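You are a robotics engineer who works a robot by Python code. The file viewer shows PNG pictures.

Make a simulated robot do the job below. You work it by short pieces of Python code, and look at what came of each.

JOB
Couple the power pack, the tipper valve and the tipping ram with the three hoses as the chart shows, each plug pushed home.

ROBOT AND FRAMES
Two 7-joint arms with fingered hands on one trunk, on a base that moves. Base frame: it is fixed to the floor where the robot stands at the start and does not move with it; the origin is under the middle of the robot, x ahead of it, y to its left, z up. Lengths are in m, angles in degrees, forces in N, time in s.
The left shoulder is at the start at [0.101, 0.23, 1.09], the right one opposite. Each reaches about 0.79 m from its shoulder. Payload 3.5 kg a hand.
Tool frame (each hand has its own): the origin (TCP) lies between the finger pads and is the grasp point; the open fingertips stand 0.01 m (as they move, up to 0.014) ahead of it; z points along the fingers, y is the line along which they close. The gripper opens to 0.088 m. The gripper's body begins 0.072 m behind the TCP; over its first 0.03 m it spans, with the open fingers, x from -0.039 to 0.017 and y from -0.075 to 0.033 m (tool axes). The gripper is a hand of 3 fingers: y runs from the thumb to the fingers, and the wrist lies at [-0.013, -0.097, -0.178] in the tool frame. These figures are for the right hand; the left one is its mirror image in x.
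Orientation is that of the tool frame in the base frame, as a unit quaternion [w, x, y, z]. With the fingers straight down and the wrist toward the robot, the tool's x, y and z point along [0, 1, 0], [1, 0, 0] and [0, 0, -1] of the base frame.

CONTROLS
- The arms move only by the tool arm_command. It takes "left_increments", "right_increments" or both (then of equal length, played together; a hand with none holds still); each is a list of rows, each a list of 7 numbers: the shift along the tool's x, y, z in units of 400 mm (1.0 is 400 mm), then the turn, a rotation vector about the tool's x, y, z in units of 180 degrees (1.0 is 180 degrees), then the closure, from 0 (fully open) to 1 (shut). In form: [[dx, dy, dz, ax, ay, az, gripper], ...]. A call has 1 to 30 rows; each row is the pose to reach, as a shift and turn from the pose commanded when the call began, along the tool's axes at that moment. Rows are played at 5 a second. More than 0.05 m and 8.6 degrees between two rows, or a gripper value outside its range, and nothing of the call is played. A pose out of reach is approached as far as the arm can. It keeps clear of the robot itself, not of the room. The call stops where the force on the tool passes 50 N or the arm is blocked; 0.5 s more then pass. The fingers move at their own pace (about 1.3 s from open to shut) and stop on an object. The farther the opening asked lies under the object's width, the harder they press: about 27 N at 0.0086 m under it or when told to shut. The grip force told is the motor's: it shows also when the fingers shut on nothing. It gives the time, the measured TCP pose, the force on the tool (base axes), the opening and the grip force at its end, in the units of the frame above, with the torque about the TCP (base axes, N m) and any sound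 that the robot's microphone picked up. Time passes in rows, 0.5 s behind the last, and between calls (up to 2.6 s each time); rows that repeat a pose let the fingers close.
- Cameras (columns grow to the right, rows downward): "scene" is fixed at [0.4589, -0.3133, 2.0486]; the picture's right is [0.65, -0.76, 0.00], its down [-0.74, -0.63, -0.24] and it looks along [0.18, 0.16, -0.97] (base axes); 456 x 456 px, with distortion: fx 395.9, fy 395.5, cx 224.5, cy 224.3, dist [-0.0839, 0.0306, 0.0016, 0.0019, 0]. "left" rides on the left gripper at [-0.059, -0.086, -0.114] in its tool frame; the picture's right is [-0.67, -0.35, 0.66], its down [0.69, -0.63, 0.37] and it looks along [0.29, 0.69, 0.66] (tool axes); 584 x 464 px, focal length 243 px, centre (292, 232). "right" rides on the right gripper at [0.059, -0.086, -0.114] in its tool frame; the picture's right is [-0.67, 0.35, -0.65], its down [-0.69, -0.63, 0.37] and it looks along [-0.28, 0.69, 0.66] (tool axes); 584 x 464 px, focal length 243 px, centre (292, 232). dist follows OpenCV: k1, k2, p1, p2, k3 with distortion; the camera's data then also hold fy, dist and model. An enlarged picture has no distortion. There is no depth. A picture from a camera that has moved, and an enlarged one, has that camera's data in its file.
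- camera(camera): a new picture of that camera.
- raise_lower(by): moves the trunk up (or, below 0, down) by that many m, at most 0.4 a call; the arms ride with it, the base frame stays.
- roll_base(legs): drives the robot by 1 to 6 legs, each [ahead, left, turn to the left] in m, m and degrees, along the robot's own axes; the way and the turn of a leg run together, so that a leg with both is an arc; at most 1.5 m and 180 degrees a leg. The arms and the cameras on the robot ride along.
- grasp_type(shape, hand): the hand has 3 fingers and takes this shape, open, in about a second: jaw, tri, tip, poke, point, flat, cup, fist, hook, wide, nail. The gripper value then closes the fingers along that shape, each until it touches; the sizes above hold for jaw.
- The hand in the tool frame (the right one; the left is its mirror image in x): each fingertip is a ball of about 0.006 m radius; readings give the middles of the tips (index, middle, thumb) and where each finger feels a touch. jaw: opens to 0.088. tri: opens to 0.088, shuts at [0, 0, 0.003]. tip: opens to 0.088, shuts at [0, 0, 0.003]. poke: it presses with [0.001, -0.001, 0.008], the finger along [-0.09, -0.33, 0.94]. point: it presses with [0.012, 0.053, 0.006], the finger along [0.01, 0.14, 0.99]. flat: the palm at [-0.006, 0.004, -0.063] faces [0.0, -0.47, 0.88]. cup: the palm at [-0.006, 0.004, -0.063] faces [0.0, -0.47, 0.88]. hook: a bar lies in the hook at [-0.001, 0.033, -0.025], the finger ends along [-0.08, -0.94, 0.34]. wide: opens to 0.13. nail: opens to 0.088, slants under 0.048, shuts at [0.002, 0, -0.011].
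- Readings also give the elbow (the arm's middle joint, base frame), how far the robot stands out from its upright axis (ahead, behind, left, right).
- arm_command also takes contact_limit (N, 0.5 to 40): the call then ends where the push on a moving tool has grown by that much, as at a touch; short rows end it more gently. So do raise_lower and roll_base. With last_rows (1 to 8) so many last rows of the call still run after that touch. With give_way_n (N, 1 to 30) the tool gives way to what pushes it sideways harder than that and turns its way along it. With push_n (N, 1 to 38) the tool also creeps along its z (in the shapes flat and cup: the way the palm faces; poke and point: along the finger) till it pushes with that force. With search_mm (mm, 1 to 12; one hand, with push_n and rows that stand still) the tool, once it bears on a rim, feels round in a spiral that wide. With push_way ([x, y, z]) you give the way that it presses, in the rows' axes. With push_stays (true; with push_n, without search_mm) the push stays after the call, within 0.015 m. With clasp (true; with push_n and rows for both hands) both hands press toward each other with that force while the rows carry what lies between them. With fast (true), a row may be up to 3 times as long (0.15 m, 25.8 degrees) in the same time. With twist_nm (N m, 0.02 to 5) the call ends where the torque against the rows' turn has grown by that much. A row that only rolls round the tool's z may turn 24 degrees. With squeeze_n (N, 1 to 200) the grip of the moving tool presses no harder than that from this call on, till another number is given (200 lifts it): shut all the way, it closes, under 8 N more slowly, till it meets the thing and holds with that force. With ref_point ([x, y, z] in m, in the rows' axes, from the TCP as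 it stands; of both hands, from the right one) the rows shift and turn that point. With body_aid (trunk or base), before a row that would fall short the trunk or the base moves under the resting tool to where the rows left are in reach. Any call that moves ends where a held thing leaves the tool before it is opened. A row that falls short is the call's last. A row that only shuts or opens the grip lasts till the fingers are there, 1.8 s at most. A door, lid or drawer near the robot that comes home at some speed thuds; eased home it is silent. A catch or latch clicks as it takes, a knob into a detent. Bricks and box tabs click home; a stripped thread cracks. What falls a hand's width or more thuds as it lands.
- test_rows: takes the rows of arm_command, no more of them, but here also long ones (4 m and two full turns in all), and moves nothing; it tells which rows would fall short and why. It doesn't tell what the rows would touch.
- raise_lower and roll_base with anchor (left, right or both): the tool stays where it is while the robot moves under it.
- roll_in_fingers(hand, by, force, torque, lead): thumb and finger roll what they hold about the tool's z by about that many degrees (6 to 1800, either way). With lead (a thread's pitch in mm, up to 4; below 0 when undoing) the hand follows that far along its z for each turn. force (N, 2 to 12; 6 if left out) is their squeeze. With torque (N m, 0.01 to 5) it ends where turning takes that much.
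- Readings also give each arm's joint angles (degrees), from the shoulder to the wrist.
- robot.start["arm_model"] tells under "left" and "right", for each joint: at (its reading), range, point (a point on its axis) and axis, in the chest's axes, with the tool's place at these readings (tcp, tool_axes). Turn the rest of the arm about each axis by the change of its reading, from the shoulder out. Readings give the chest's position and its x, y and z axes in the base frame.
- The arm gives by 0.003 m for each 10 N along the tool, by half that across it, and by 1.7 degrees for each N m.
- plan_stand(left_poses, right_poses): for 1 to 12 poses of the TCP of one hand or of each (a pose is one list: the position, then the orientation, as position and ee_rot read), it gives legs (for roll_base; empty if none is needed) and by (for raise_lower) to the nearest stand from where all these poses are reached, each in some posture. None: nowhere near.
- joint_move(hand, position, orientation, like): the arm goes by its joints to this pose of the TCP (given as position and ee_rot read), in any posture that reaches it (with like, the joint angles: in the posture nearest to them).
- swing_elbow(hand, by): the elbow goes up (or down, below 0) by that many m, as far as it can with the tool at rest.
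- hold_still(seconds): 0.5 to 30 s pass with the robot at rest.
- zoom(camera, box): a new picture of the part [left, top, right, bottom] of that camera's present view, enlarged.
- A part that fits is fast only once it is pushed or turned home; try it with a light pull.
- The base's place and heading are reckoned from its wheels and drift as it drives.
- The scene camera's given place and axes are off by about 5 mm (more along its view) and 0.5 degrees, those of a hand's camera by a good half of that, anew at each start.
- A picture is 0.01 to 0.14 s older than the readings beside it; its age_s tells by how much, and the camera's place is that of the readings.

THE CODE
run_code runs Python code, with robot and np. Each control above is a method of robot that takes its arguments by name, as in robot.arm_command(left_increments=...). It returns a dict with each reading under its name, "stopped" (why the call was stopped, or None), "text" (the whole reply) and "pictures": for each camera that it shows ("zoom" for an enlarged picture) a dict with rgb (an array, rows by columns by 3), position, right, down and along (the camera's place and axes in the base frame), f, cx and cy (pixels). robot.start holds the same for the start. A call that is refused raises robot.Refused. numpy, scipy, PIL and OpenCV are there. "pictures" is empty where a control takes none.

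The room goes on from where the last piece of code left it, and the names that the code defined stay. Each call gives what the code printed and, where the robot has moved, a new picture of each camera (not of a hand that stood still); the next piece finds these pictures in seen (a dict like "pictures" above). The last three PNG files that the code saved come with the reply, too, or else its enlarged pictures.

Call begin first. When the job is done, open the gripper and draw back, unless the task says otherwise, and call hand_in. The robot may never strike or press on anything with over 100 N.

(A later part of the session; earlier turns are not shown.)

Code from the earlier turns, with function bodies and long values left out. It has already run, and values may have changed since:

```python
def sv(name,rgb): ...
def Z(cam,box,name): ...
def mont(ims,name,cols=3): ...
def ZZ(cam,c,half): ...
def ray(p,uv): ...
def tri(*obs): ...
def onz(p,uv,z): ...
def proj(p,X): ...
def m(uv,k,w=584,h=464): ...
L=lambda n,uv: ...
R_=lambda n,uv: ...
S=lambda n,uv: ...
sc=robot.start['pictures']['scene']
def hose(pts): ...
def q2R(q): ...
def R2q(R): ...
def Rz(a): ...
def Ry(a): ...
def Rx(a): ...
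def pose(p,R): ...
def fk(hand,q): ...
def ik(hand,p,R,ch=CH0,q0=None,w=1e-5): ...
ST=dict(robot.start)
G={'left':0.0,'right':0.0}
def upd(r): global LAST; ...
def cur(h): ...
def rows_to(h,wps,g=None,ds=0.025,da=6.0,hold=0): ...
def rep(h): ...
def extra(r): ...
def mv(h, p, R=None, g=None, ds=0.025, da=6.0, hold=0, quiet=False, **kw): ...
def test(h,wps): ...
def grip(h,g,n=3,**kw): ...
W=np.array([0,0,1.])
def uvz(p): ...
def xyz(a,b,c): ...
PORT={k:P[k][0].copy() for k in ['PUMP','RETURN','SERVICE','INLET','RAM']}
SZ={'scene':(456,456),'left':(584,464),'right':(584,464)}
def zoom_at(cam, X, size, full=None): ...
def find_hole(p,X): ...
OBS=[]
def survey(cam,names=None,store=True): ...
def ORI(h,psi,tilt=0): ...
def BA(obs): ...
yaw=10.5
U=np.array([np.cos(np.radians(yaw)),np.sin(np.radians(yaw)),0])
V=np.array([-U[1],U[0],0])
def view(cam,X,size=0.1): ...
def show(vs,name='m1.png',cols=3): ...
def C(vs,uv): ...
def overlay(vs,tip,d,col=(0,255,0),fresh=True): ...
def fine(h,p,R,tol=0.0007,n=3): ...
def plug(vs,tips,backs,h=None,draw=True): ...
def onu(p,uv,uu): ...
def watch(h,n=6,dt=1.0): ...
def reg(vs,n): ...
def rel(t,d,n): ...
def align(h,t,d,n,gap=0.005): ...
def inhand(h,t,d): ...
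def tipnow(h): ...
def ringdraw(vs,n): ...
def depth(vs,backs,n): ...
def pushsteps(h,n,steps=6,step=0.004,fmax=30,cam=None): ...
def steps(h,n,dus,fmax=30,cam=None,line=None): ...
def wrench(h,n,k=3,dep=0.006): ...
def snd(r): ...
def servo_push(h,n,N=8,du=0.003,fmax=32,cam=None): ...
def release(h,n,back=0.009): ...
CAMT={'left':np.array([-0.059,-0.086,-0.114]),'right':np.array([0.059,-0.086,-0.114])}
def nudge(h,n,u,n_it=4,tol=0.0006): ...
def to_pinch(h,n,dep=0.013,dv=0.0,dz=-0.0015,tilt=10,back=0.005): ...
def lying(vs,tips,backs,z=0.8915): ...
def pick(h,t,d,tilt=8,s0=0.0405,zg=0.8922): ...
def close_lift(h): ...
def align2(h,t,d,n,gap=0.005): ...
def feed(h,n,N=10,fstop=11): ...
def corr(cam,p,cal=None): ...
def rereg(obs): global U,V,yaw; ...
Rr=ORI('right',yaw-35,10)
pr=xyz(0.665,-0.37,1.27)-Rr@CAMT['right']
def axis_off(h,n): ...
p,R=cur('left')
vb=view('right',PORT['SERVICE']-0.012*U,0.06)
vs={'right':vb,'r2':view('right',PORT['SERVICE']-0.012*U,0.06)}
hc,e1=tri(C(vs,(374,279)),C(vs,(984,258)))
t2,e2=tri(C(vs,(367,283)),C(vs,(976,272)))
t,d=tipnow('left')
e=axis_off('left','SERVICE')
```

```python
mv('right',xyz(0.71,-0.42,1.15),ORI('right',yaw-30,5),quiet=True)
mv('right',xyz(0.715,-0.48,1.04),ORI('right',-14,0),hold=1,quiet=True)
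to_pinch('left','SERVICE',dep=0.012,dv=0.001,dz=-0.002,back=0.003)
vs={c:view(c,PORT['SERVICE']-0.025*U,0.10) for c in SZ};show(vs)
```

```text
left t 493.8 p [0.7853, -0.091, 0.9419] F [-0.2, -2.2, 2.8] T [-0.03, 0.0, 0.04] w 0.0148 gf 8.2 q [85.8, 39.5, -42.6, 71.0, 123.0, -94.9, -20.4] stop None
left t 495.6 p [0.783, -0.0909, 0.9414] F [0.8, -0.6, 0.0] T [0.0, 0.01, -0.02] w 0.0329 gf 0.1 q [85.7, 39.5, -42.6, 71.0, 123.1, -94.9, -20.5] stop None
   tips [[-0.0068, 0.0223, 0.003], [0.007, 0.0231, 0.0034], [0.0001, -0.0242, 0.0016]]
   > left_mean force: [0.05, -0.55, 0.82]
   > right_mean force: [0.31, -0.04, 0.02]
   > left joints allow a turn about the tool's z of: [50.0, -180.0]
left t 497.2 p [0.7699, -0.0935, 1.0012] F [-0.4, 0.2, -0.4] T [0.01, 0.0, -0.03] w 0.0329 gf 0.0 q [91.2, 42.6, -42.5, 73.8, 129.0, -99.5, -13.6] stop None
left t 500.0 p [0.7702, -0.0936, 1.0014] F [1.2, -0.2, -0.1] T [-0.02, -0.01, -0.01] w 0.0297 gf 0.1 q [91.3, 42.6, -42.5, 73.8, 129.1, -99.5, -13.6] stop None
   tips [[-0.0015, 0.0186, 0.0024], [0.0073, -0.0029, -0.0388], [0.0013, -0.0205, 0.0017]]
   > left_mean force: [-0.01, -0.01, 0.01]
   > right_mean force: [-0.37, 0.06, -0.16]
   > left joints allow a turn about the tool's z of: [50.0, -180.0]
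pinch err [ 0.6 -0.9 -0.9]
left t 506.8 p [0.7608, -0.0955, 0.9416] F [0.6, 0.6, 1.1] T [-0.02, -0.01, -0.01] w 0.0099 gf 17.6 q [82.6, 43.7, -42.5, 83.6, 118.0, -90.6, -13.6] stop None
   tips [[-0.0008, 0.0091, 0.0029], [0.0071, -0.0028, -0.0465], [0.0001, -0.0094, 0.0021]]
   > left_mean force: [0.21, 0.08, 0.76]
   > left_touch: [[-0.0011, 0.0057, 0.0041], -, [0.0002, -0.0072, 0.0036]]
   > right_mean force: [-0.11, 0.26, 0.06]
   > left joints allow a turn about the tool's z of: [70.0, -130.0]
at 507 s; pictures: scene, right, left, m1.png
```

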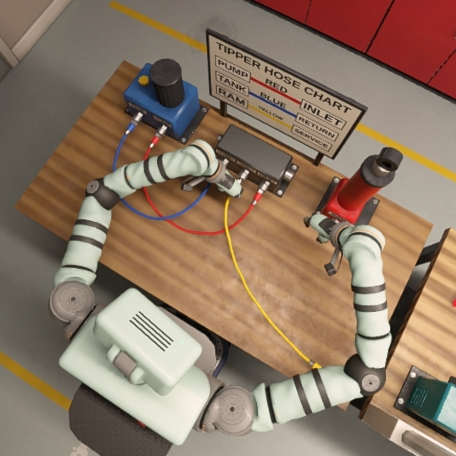

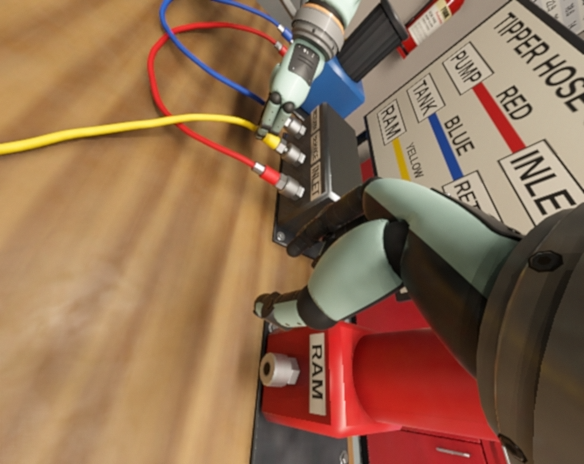

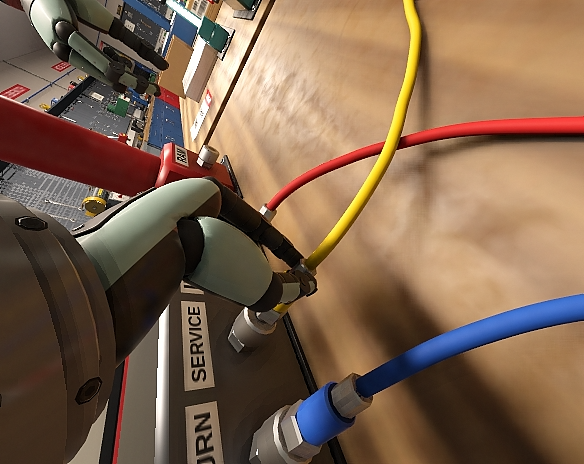

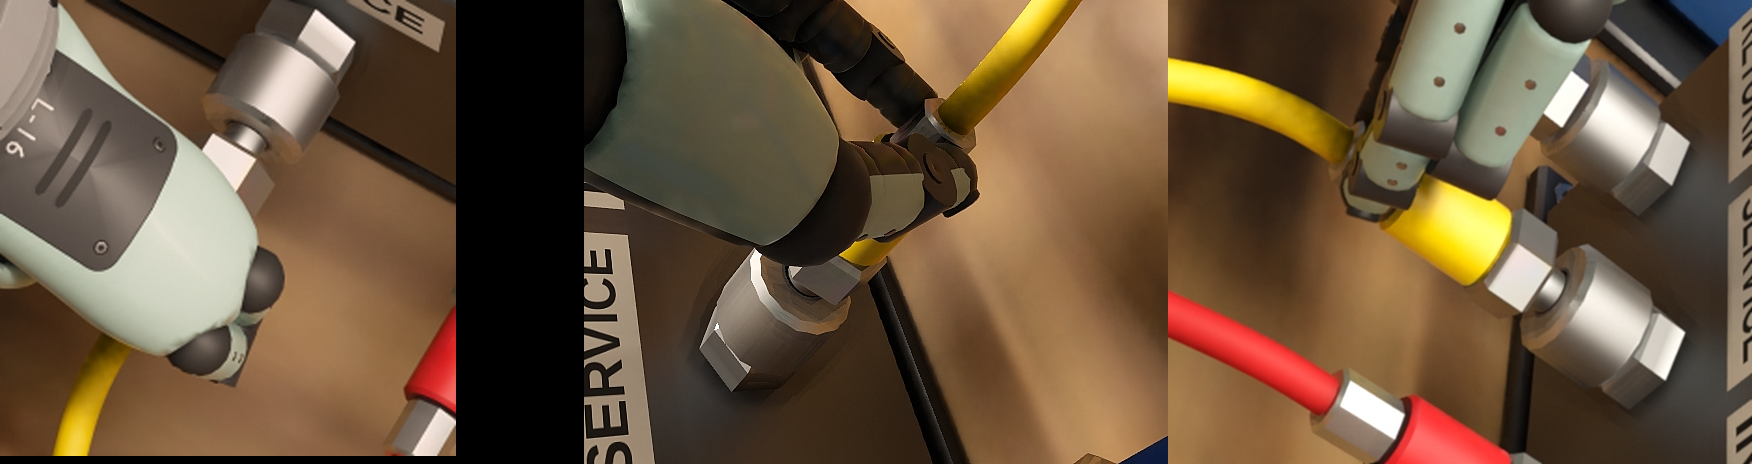

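```python
servo_push('left','SERVICE',9,du=0.003,fmax=36)
```

```text
0 tcp [-48.9   0.9   1.7] F [-4.8 -0.6  1. ] M [-0.01  0.06  0.01] w 0.0099
1 tcp [-45.   -1.2   1.9] F [-11.9  -0.1   0.9] M [ 0.02  0.06 -0.05] w 0.0095
2 tcp [-44.6  -2.5   3.9] F [-17.3  -1.4  -0.4] M [-0.   -0.01 -0.07] w 0.0096
3 tcp [-43.5  -1.4   3.5] F [-23.4  -2.4   0.2] M [ 0.02  0.1  -0.08] w 0.0096
4 tcp [-43.8  -0.4   3.9] F [-28.2  -3.   -0.6] M [-0.01  0.05 -0.04] w 0.0096
   SOUND ['heard: snap']
5 tcp [-38.7  -0.5   3.7] F [-24.8  -2.9   0.3] M [-0.01  0.08 -0.04] w 0.0095
at 518 s; pictures: scene, left, m1.png
```

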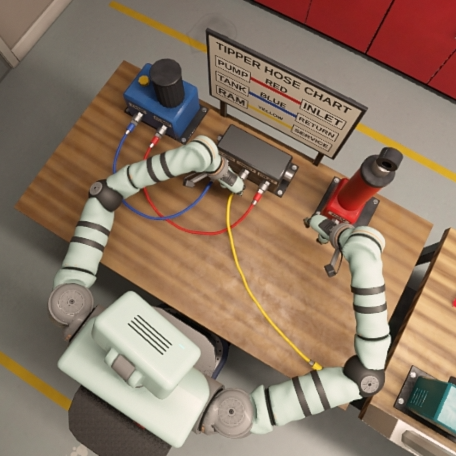

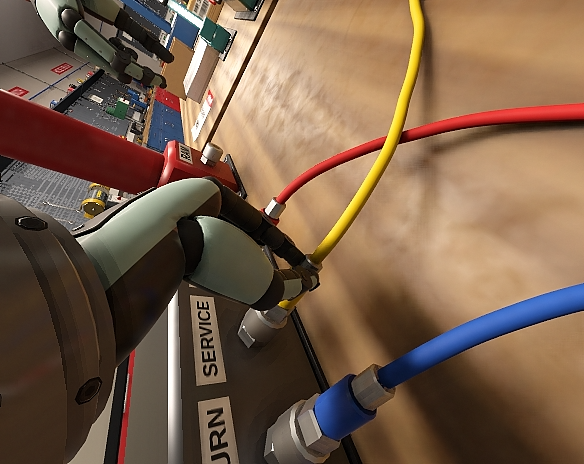

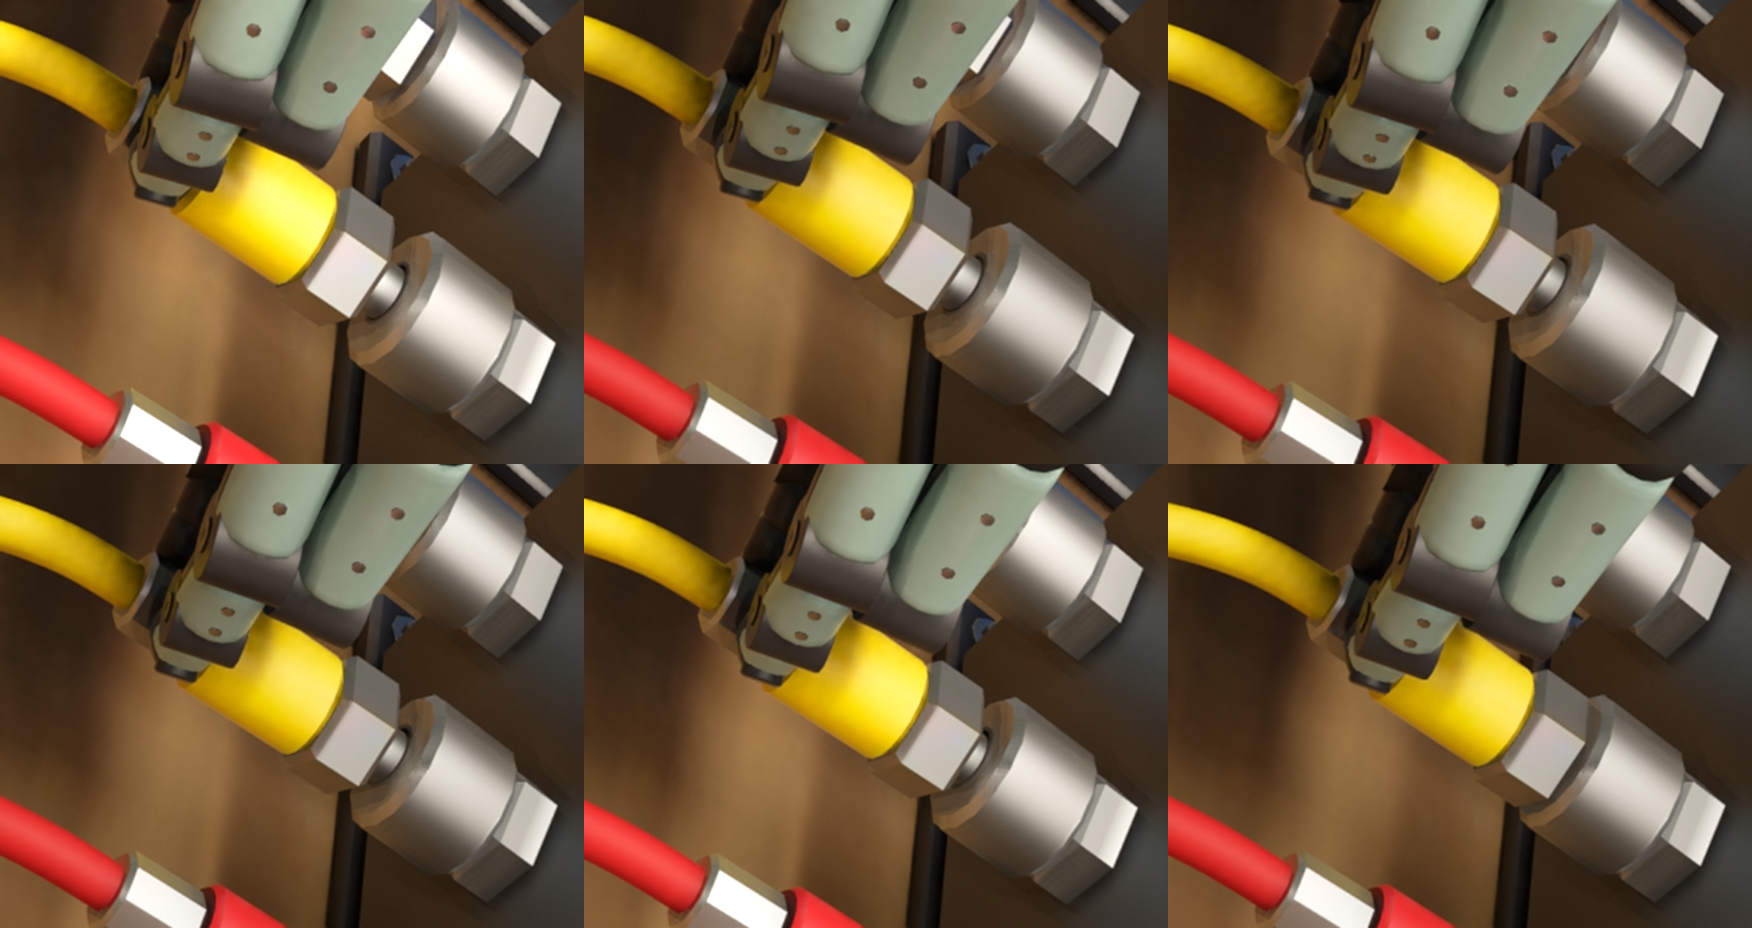

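```python
release('left','SERVICE',back=0.010)
v1=view('right',PORT['SERVICE']-0.02*U,0.08)
mv('left',xyz(0.66,-0.22,1.08),ORI('left',25,5),quiet=True)
mv('right',xyz(0.62,-0.55,1.06),ORI('right',-60,8),quiet=True)
r=upd(robot.roll_base(legs=[[-0.135,0,0]]));print(ST['robot x, y, heading'],ST['stopped']);rep('left');rep('right')
n0=len(OBS);STAND=3
upd(robot.grasp_type(shape='tri',hand='right')); G['right']=0; grip('right',0.5,2)
survey('left',['RAM']);survey('right',['RAM'])
Xc=onz(corr('scene',sc),(319,369),0.891);print(uvz(Xc))
vs={'scene':view('scene',Xc,0.13),'x':v1};show(vs);print(uvz(np.array(ST['right_elbow'])))
test('right',[(Xc+[0,0,0.08],ORI('right',-88,8)),(Xc,ORI('right',-88,8))])
```

```text
left t 519.5 p [0.7685, -0.093, 0.9457] F [-0.2, -1.8, 5.0] T [-0.03, 0.0, 0.0] w 0.0096 gf 8.0 q [83.3, 43.0, -42.3, 80.9, 118.5, -91.1, -15.2] stop None
left t 522.2 p [0.7688, -0.0935, 0.9455] F [-0.6, -0.6, -0.3] T [-0.02, 0.01, -0.01] w 0.0327 gf 0.0 q [83.4, 42.9, -42.4, 81.0, 118.4, -91.2, -14.8] stop None
   tips [[0.0009, 0.023, 0.0032], [0.0072, -0.0022, -0.0401], [0.0008, -0.0237, 0.0026]]
   > left_mean force: [0.12, -0.26, 0.28]
   > right_mean force: [-0.11, -0.04, -0.12]
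   > left joints allow a turn about the tool's z of: [70.0, -130.0]
left t 524.0 p [0.7533, -0.0949, 1.0015] F [0.3, 0.8, -0.1] T [0.01, -0.02, -0.02] w 0.0328 gf 0.1 q [89.3, 45.8, -42.3, 83.1, 124.6, -95.4, -8.7] stop None
[0.0508, -0.2759, 9.0] None
left t 529.2 p [0.5547, -0.1235, 1.0795] F [0.0, -0.6, 0.6] T [0.03, 0.02, -0.01] w 0.0328 gf 0.0 q [98.0, 56.4, -44.6, 97.4, 129.9, -95.3, 19.2] stop None
right t 529.2 p [0.5734, -0.455, 1.0598] F [-0.2, 0.5, 0.4] T [0.01, 0.01, 0.0] w 0.0347 gf 0.0 q [101.8, 94.8, -59.5, 122.9, 115.9, -88.2, 59.5] stop None
right t 532.5 p [0.5719, -0.4549, 1.0606] F [-0.6, -0.2, -0.3] T [0.01, -0.02, 0.04] w 0.044 gf 0.0 q [101.9, 94.9, -59.5, 123.2, 116.0, -88.4, 59.8] stop None
   tips [[0.0066, 0.0284, 0.003], [-0.0065, 0.0271, 0.0027], [0.0004, -0.029, 0.0029]]
   > left_mean force: [0.09, -0.12, -0.02]
   > right_mean force: [-0.1, 0.13, -0.22]
   > right joints allow a turn about the tool's z of: [110.0, -70.0]
[ 0.4199 -0.6906  0.891 ]
[ 0.202  -0.784   1.1743]
every row is in reach
right fingertips at the last pose, as now bent (base frame): [[0.564, -0.597, 0.887], [0.564, -0.611, 0.889], [0.507, -0.606, 0.888]]
at 533 s; pictures: scene, right, left, m1.png
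```

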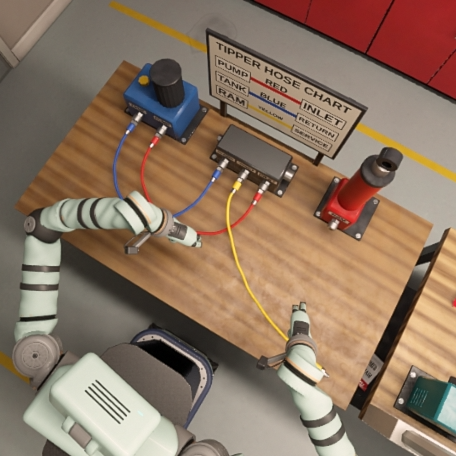

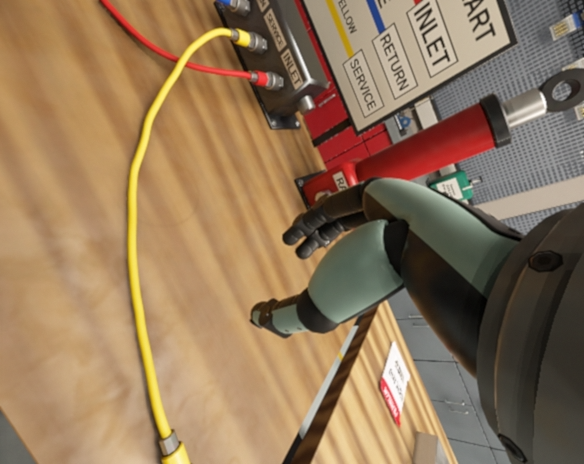

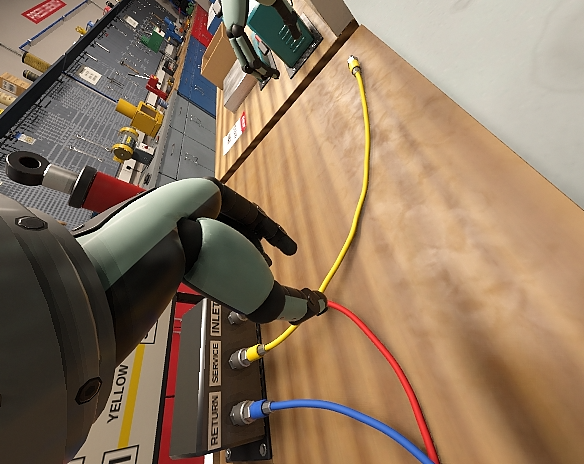

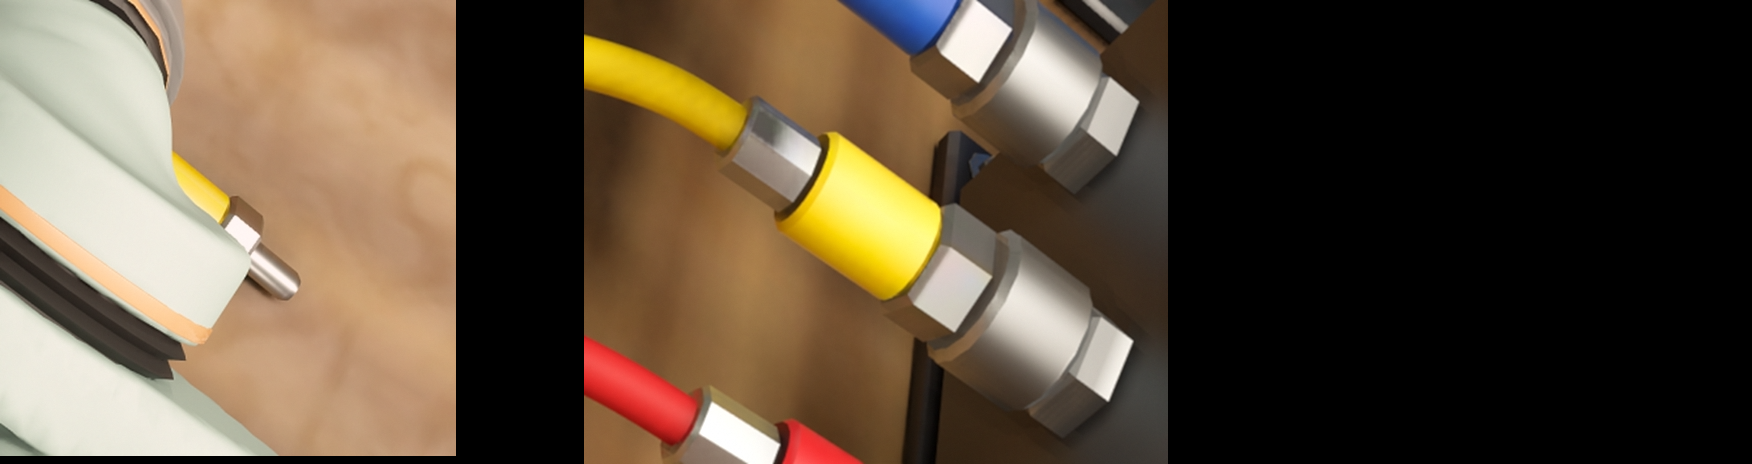

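```python
s0=vs['scene']
mv('right',Xc+0.015*V+[0,0,0.075],ORI('right',-86,8),hold=2);print(uvz(np.array(ST['right_elbow'])))
survey('right',['RAM']);print([(o['cam'],o['n']) for o in OBS[n0:]])
vs={'scene':s0,'left':view('left',Xc,0.13),'right':view('right',Xc,0.13),'s':view('scene',Xc,0.13)};show(vs)
```

```text
right t 534.5 p [0.5317, -0.5923, 0.9637] F [-0.2, 0.2, 0.5] T [-0.01, -0.02, 0.02] w 0.044 gf 0.0 q [85.2, 120.9, -68.3, 136.8, 94.3, -69.3, 70.6] stop None
   err mm [-1.6 -2.1 -2.3] deg [ 0.4 -0.   0.2]
   > left_mean force: [0.18, 0.24, 0.1]
   > right_mean force: [-0.39, -0.27, -0.09]
   > right joints allow a turn about the tool's z of: [60.0, -90.0]
[ 0.0739 -0.7964  1.1901]
[]
at 534 s; pictures: scene, right, m1.png
```

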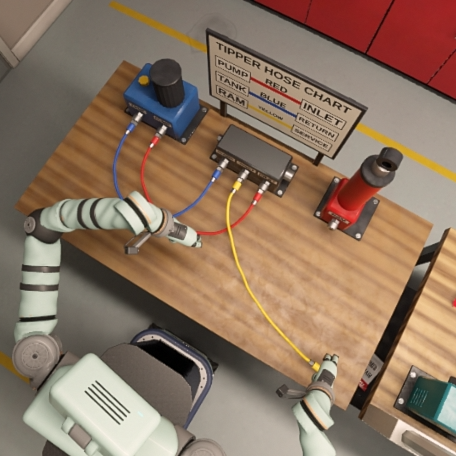

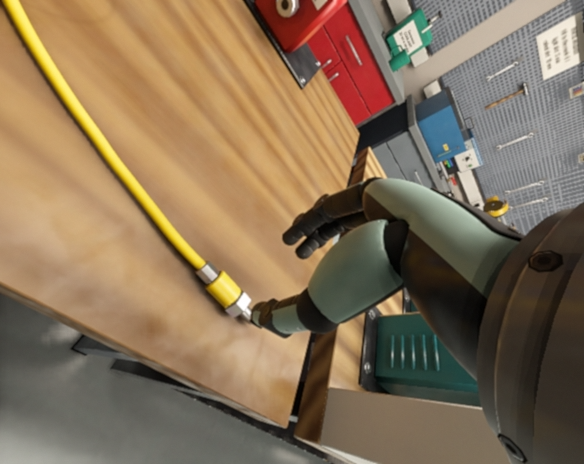

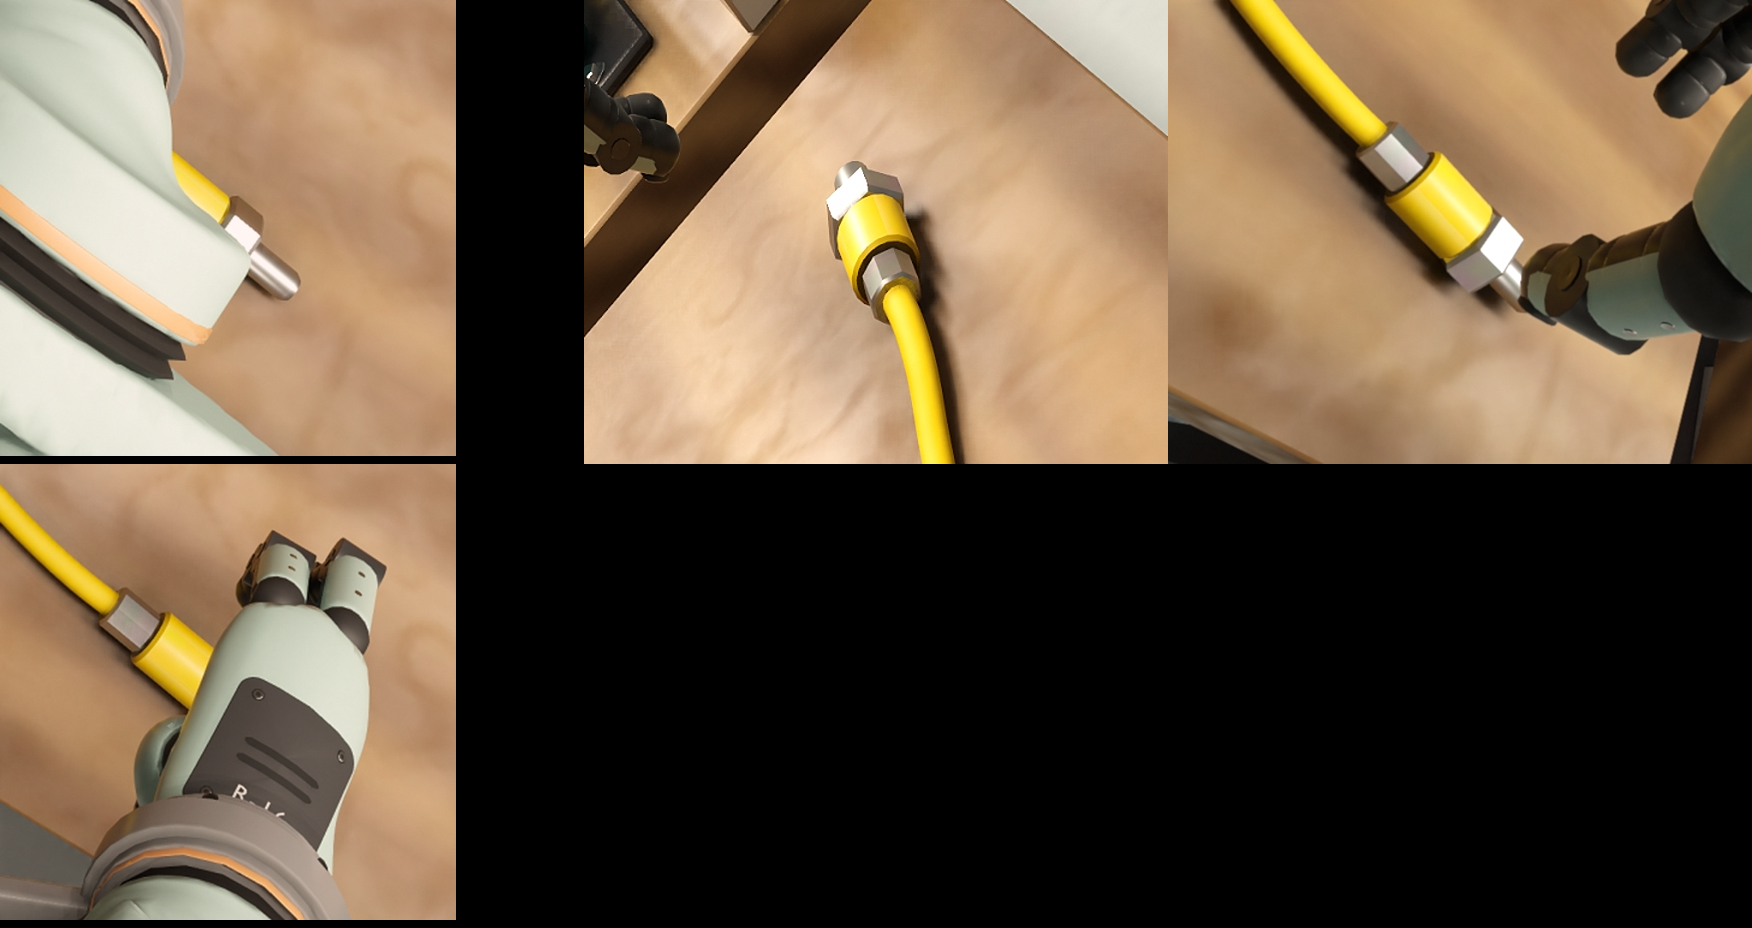

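```python
ts=onz(*C(vs,(294,291)),0.8915);bs=onz(*C(vs,(113,605)),0.8915);d=(ts-bs)/np.linalg.norm(ts-bs)
b,e=tri(C(vs,(896,298)),C(vs,(1376,139)));br=onz(*C(vs,(1376,139)),0.8925)
print(bs,b,e,br,np.linalg.norm(ts-bs),np.degrees(np.arctan2(d[1],d[0])))
t=br+0.0685*d;overlay(vs,t,d);show(vs,'m2.png')
gp,Rg=pick('right',t,d,zg=0.892,s0=0.041)
vs2={c:view(c,gp,0.1) for c in SZ};show(vs2,'m1.png')
```

```text
[ 0.5353 -0.5706  0.8915] [ 0.5361 -0.5699  0.8911] [1.3615 1.3615] [ 0.5338 -0.5692  0.8925] 0.06810299424425972 -88.85349261904182
right t 535.8 p [0.536, -0.5949, 0.9135] F [0.1, -0.4, -0.1] T [0.04, -0.01, 0.01] w 0.044 gf 0.0 q [79.0, 117.4, -72.6, 138.3, 79.8, -66.1, 81.2] stop None
   err mm [1.6 1.8 1.5] deg [-0.2 -0.2 -0.1]
   > left_mean force: [-0.01, -0.26, -0.64]
   > right_mean force: [0.15, 0.03, -0.27]
   > right joints allow a turn about the tool's z of: [50.0, -110.0]
right t 539.3 p [0.5359, -0.5953, 0.8919] F [-0.1, -0.3, -0.6] T [-0.03, 0.0, -0.02] w 0.044 gf 0.0 q [76.3, 115.8, -74.5, 138.3, 73.7, -64.2, 84.2] stop None
pick err [ 1.5  1.4 -0.1]
at 539 s; pictures: scene, right, m2.png, m1.png
```

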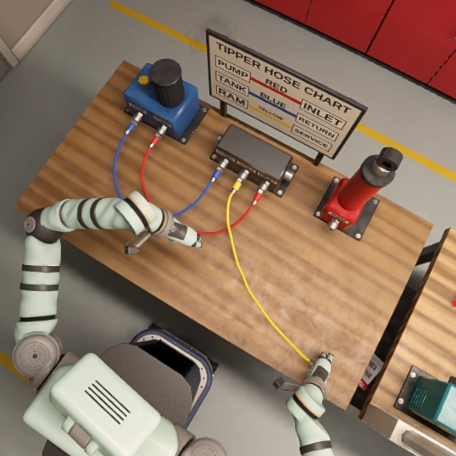

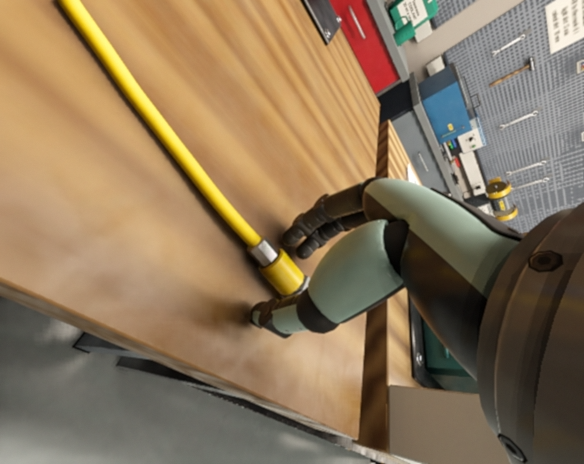

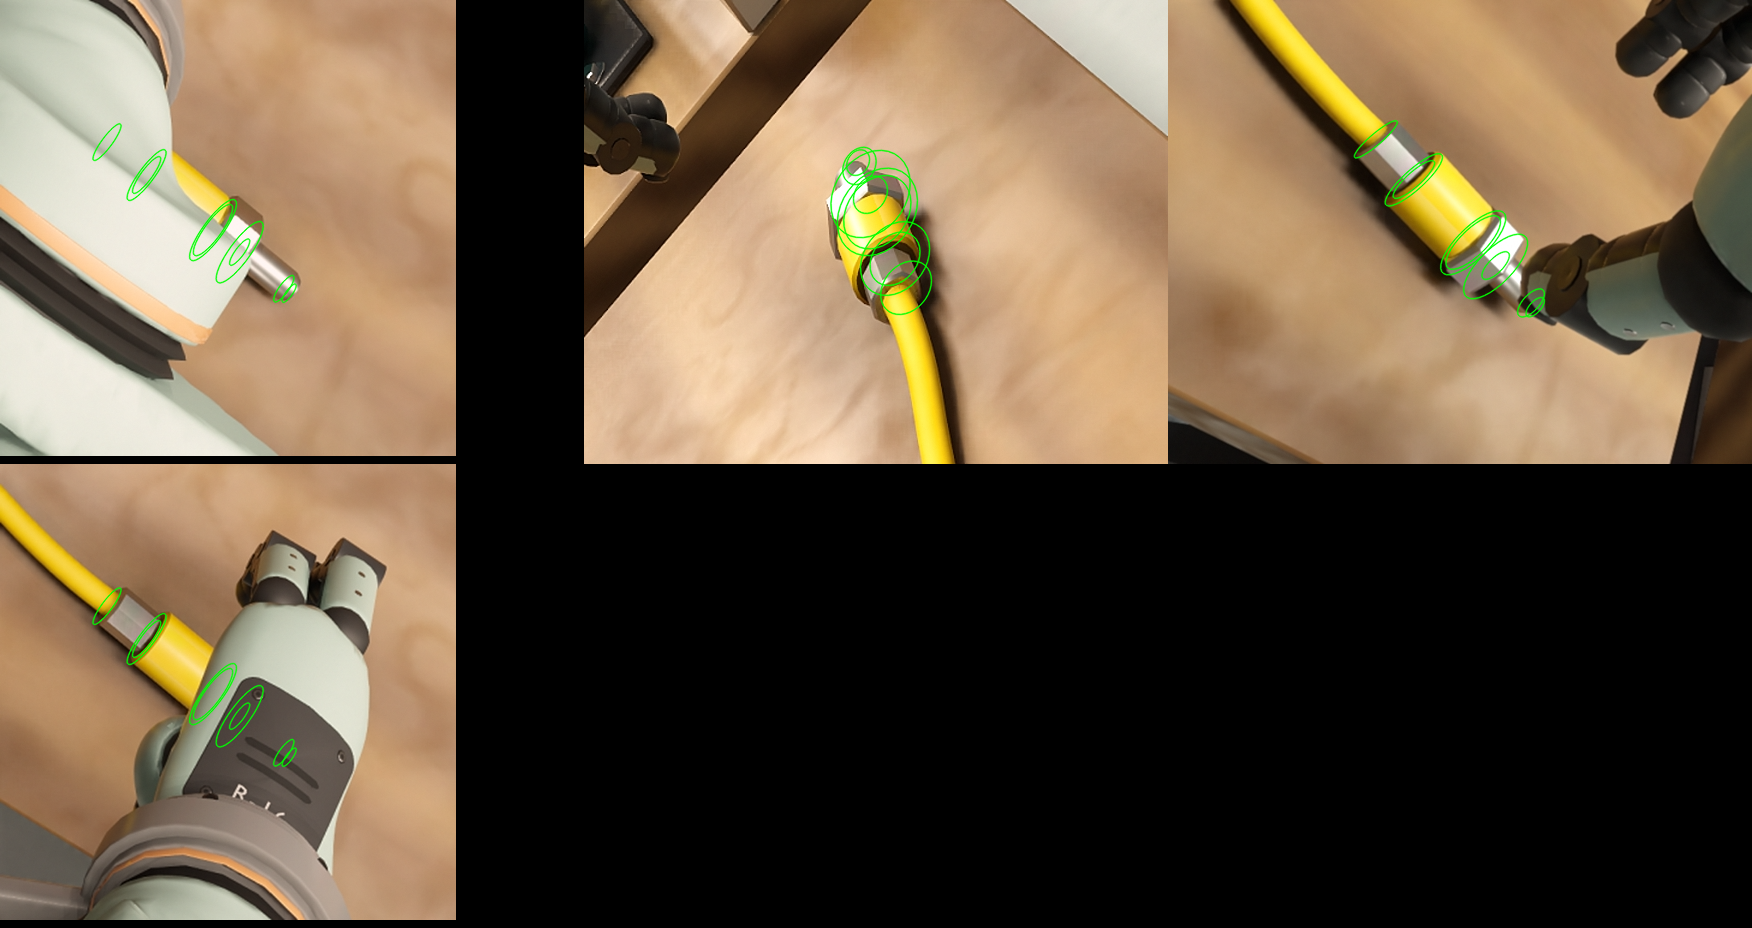

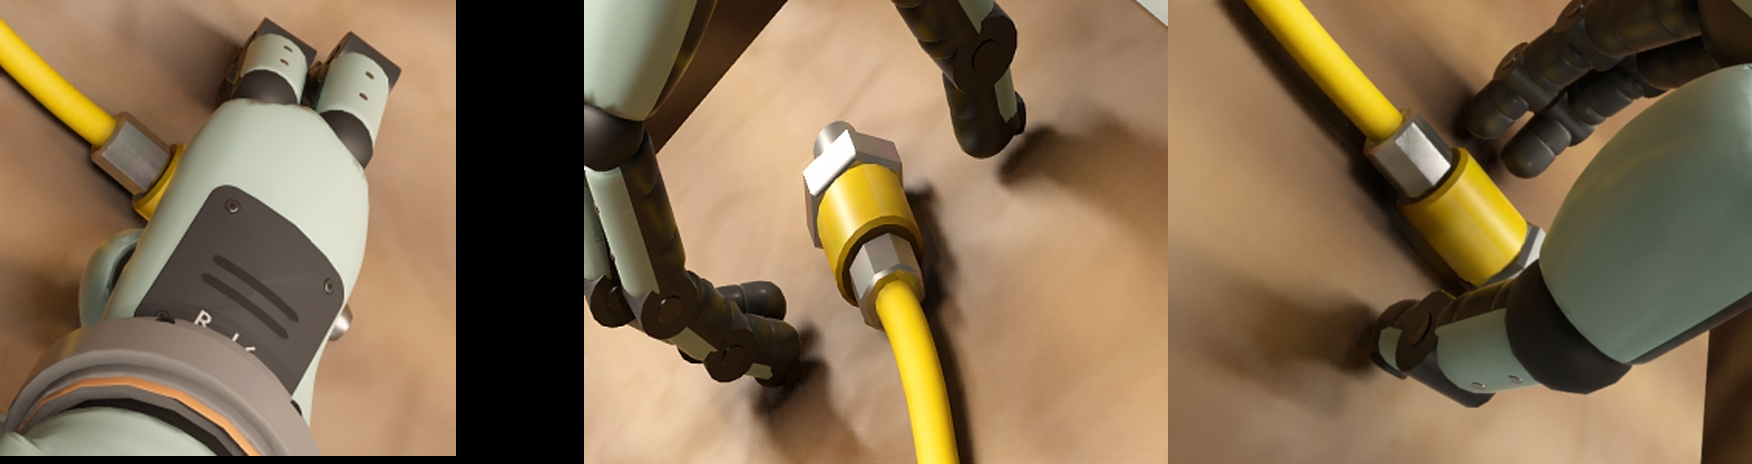

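```python
p,R=cur('right');mv('right',p+0.0012*d,R,hold=2)
close_lift('right')
mv('right',xyz(0.47,-0.61,0.925),ORI('right',-55,8),ds=0.01,da=4)
print(uvz(np.array(ST['right_elbow'])))
mv('left',xyz(0.52,-0.22,1.08),ORI('left',50,5),quiet=True)
r=upd(robot.roll_base(legs=[[0.135,0,0]],contact_limit=12));print(ST['robot x, y, heading'],ST['stopped']);rep('left');rep('right')
print(uvz(np.r_[ST['robot x, y, heading'][:2],0]),uvz(np.array(ST['right_elbow'])))
```

```text
right t 540.0 p [0.5349, -0.598, 0.8921] F [-0.5, -0.3, -0.1] T [0.01, 0.02, -0.04] w 0.044 gf 0.1 q [76.1, 115.9, -74.6, 138.2, 73.5, -63.7, 83.9] stop None
   err mm [-1.  -1.5  0.2] deg [0. 0. 0.]
   > left_mean force: [-0.03, -0.16, -0.64]
   > right_mean force: [-0.27, -0.34, 0.4]
   > right joints allow a turn about the tool's z of: [50.0, -120.0]
right t 541.3 p [0.5349, -0.598, 0.8921] F [-0.9, -0.6, -0.7] T [-0.01, -0.03, 0.0] w 0.025 gf 0.0 q [76.1, 115.9, -74.6, 138.2, 73.5, -63.7, 83.9] stop None
   tips [[0.0069, 0.0197, 0.0043], [-0.007, 0.0169, 0.0029], [0.0006, -0.0177, 0.0018]]
   > left_mean force: [-0.05, -0.1, -0.06]
   > right_mean force: [-0.12, -0.15, -0.13]
   > right joints allow a turn about the tool's z of: [50.0, -120.0]
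right t 542.9 p [0.535, -0.598, 0.892] F [0.5, 0.7, -0.7] T [0.01, 0.02, 0.01] w 0.0137 gf 14.5 q [76.1, 115.9, -74.6, 138.2, 73.5, -63.7, 83.9] stop None
   tips [[0.0064, 0.0114, 0.0023], [-0.0071, 0.013, 0.0034], [-0.0005, -0.0138, 0.0021]]
   > left_mean force: [0.1, -0.14, 0.06]
   > right_mean force: [-0.07, -0.08, 0.19]
   > right_touch: [[0.0068, 0.0086, 0.0033], [-0.0075, 0.0085, 0.0031], [0.0, -0.0098, 0.0024]]
   > right joints allow a turn about the tool's z of: [50.0, -120.0]
right t 544.3 p [0.5345, -0.5979, 0.9028] F [0.7, 0.2, -0.7] T [0.0, 0.01, -0.01] w 0.0135 gf 14.4 q [77.1, 116.9, -73.2, 138.2, 76.7, -64.6, 82.3] stop None
   err mm [-0.5  0.1 -1.2] deg [0. 0. 0.]
   > right_touch: [[0.0071, 0.009, 0.0026], [-0.0065, 0.0085, 0.0028], [-0.0006, -0.0106, 0.0027]]
   > right joints allow a turn about the tool's z of: [60.0, -120.0]
[[0.0064, 0.0114, 0.0023], [-0.0071, 0.013, 0.0034], [-0.0005, -0.0138, 0.0021]] [[0.0071, 0.0092, 0.0034], [-0.0075, 0.0096, 0.0029], [-0.0002, -0.0096, 0.0022]] 0.0135 14.3
[[0.0064, 0.0114, 0.0023], [-0.0071, 0.013, 0.0034], [-0.0005, -0.0138, 0.0021]] [[0.0069, 0.0098, 0.0037], [-0.0081, 0.0085, 0.003], [-0.0002, -0.0101, 0.0018]] 0.0135 13.9
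[[0.0064, 0.0114, 0.0023], [-0.0071, 0.013, 0.0034], [-0.0005, -0.0138, 0.0021]] [[0.0072, 0.0094, 0.0019], [-0.0075, 0.0092, 0.0024], [0.0004, -0.0096, 0.0017]] 0.0135 14.2
right t 548.9 p [0.5721, -0.5164, 0.9275] F [-0.1, 0.4, 0.3] T [0.0, 0.03, 0.01] w 0.0135 gf 14.3 q [80.9, 106.5, -68.0, 129.1, 93.9, -54.0, 38.9] stop None
   err mm [1.2 0.4 2.5] deg [-0.   0.4  0.2]
   > right_touch: [[0.0063, 0.0087, 0.0034], [-0.0069, 0.0083, 0.0028], [0.0001, -0.0104, 0.002]]
   > right joints allow a turn about the tool's z of: [80.0, -90.0]
[ 0.145  -0.8056  1.1591]
[0.1805, -0.2518, 9.0] None
left t 554.2 p [0.6866, -0.0998, 1.0802] F [0.2, 0.8, 0.6] T [-0.01, 0.01, 0.02] w 0.0328 gf 0.0 q [104.3, 60.5, -52.6, 106.3, 118.0, -92.9, 49.6] stop None
right t 554.2 p [0.708, -0.4929, 0.9263] F [1.1, 0.0, -0.7] T [-0.02, -0.01, -0.01] w 0.0141 gf 14.3 q [80.8, 106.6, -68.0, 129.1, 93.9, -53.9, 38.9] stop None
[ 0.1329 -0.2799  0.    ] [ 0.2808 -0.8023  1.1616]
at 554 s; pictures: scene, right, left, m1.png
```

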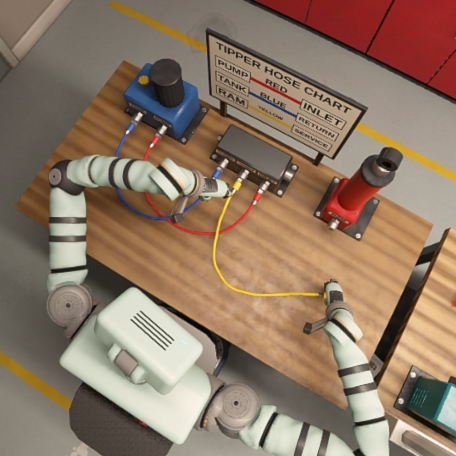

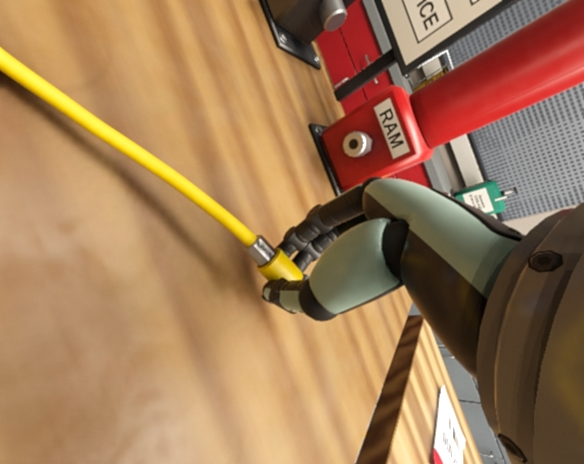

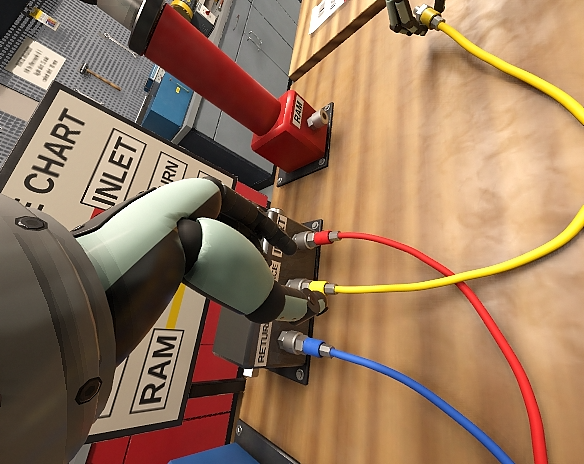

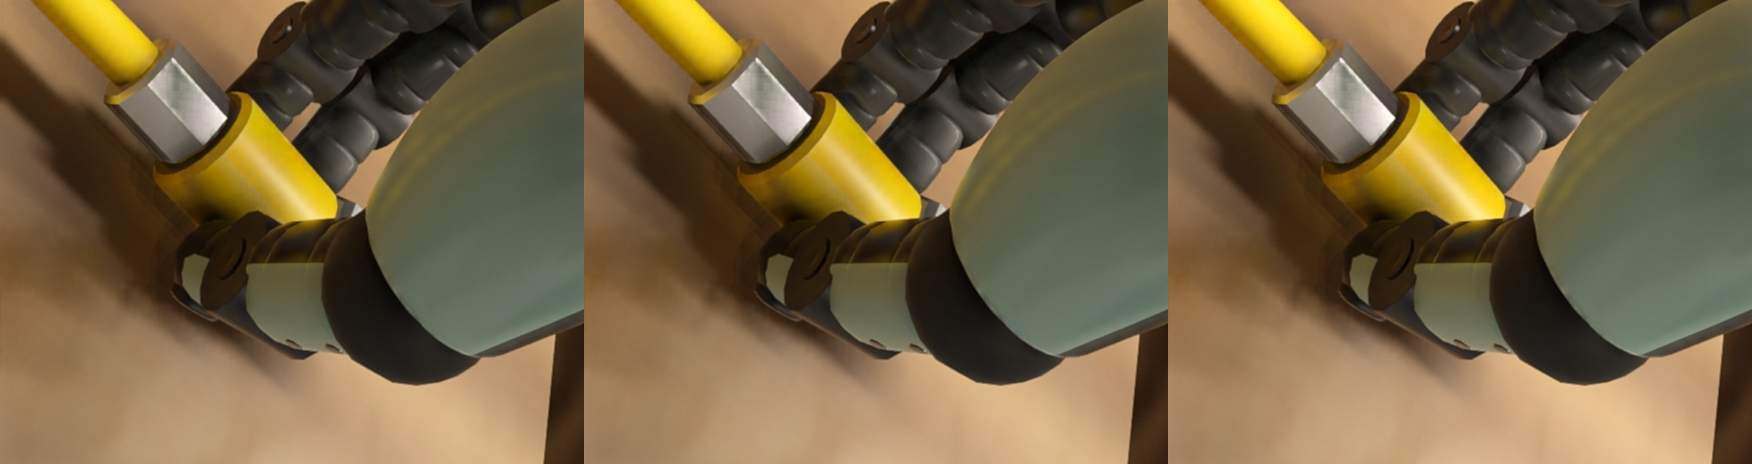

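```python
n0=len(OBS);STAND=4
survey('left',['RAM']);survey('right',['RAM'])
mv('left',xyz(0.72,-0.28,1.035),ORI('left',yaw+22,0),hold=2);survey('left',['RAM'])
mv('right',xyz(0.675,-0.545,0.942),ORI('right',-5,8),ds=0.01,da=4,hold=1);survey('right',['RAM'])
rereg(OBS[n0:]);print(yaw)
tgt=PORT['RAM']-(0.02+0.041)*U+[0,0,0.003]
mv('right',tgt,ORI('right',yaw+2,7),ds=0.01,da=4,hold=2)
vs={c:view(c,PORT['RAM']-0.035*U,0.125) for c in SZ};reg(vs,'RAM')
Rl=ORI('left',yaw+35,10); pl=xyz(0.665,-0.36,1.27)-Rl@CAMT['left'];print(uvz(pl))
mv('left',xyz(0.71,-0.32,1.15),ORI('left',yaw+30,5),quiet=True)
mv('left',pl,Rl,hold=2)
v2={'left':view('left',PORT['RAM']-0.035*U,0.125)};reg(v2,'RAM');vs['left2']=v2['left'];show(vs)
```

```text
left t 555.6 p [0.7554, -0.1474, 1.0351] F [0.0, 0.6, 0.8] T [-0.02, 0.0, 0.0] w 0.0328 gf 0.2 q [99.0, 42.9, -50.1, 81.2, 120.5, -90.7, 19.7] stop None
   err mm [-2.9  0.2  0.1] deg [ 0.1  0.  -0.3]
   > left_mean force: [0.23, 0.36, 0.31]
   > right_mean force: [-0.22, 0.12, -0.64]
   > right_touch: [[0.0076, 0.0092, 0.0044], [-0.0081, 0.0096, 0.0015], [-0.0001, -0.0098, 0.0025]]
   > left joints allow a turn about the tool's z of: [60.0, -140.0]
right t 558.8 p [0.7636, -0.4144, 0.942] F [0.4, 0.2, -1.0] T [-0.01, 0.01, -0.01] w 0.0142 gf 14.4 q [82.5, 84.0, -61.0, 100.9, 136.0, -68.6, -28.2] stop None
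   err mm [2.5 2.  0. ] deg [-0.1 -0.2 -0.2]
   > right_touch: [[0.0079, 0.0092, 0.0046], [-0.007, 0.0093, 0.0021], [0.0009, -0.0103, 0.0027]]
   > right joints allow a turn about the tool's z of: [130.0, -50.0]
drift mm,mm,deg [-1.4354  0.7529 -0.0046] res [0.2974 1.4315 1.8771]
10.228344579222371
right t 560.7 p [0.7999, -0.3952, 0.9432] F [-0.2, 0.1, -1.4] T [0.01, 0.05, -0.03] w 0.014 gf 14.0 q [87.8, 71.6, -62.4, 81.3, 149.6, -86.6, -43.6] stop None
   err mm [-0.4 -1.6  0.1] deg [ 0.2 -0.1 -0.1]
   > left_mean force: [-0.17, 0.06, 0.09]
   > right_mean force: [0.12, -0.18, -0.52]
   > right_touch: [[0.0072, 0.0086, 0.0033], [-0.0074, 0.0085, 0.002], [0.0, -0.0096, 0.0017]]
   > right joints allow a turn about the tool's z of: [160.0, -30.0]
scene shift mm [-0.1 -0. ]
left shift mm [-0.9 -1.4]
right shift mm [ 0.6 -0.6]
[ 0.7781 -0.3858  1.168 ]
left t 564.0 p [0.8344, -0.2419, 1.1701] F [-0.6, 0.0, 0.1] T [0.0, 0.01, 0.0] w 0.0328 gf 0.0 q [131.3, 12.7, -54.2, 22.0, 113.5, -94.6, 12.4] stop None
   err mm [ 0.1 -0.4  2.1] deg [ 0.  -0.6  0.1]
   > left_mean force: [0.49, 0.35, 0.05]
   > right_mean force: [-0.13, 0.13, -0.48]
   > right_touch: [[0.0077, 0.009, 0.0035], [-0.0077, 0.0088, 0.0037], [-0.0002, -0.0099, 0.0032]]
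   > left joints allow a turn about the tool's z of: [0.0, -50.0]
left shift mm [ 0.  -1.8]
at 564 s; pictures: scene, right, left, m1.png
```

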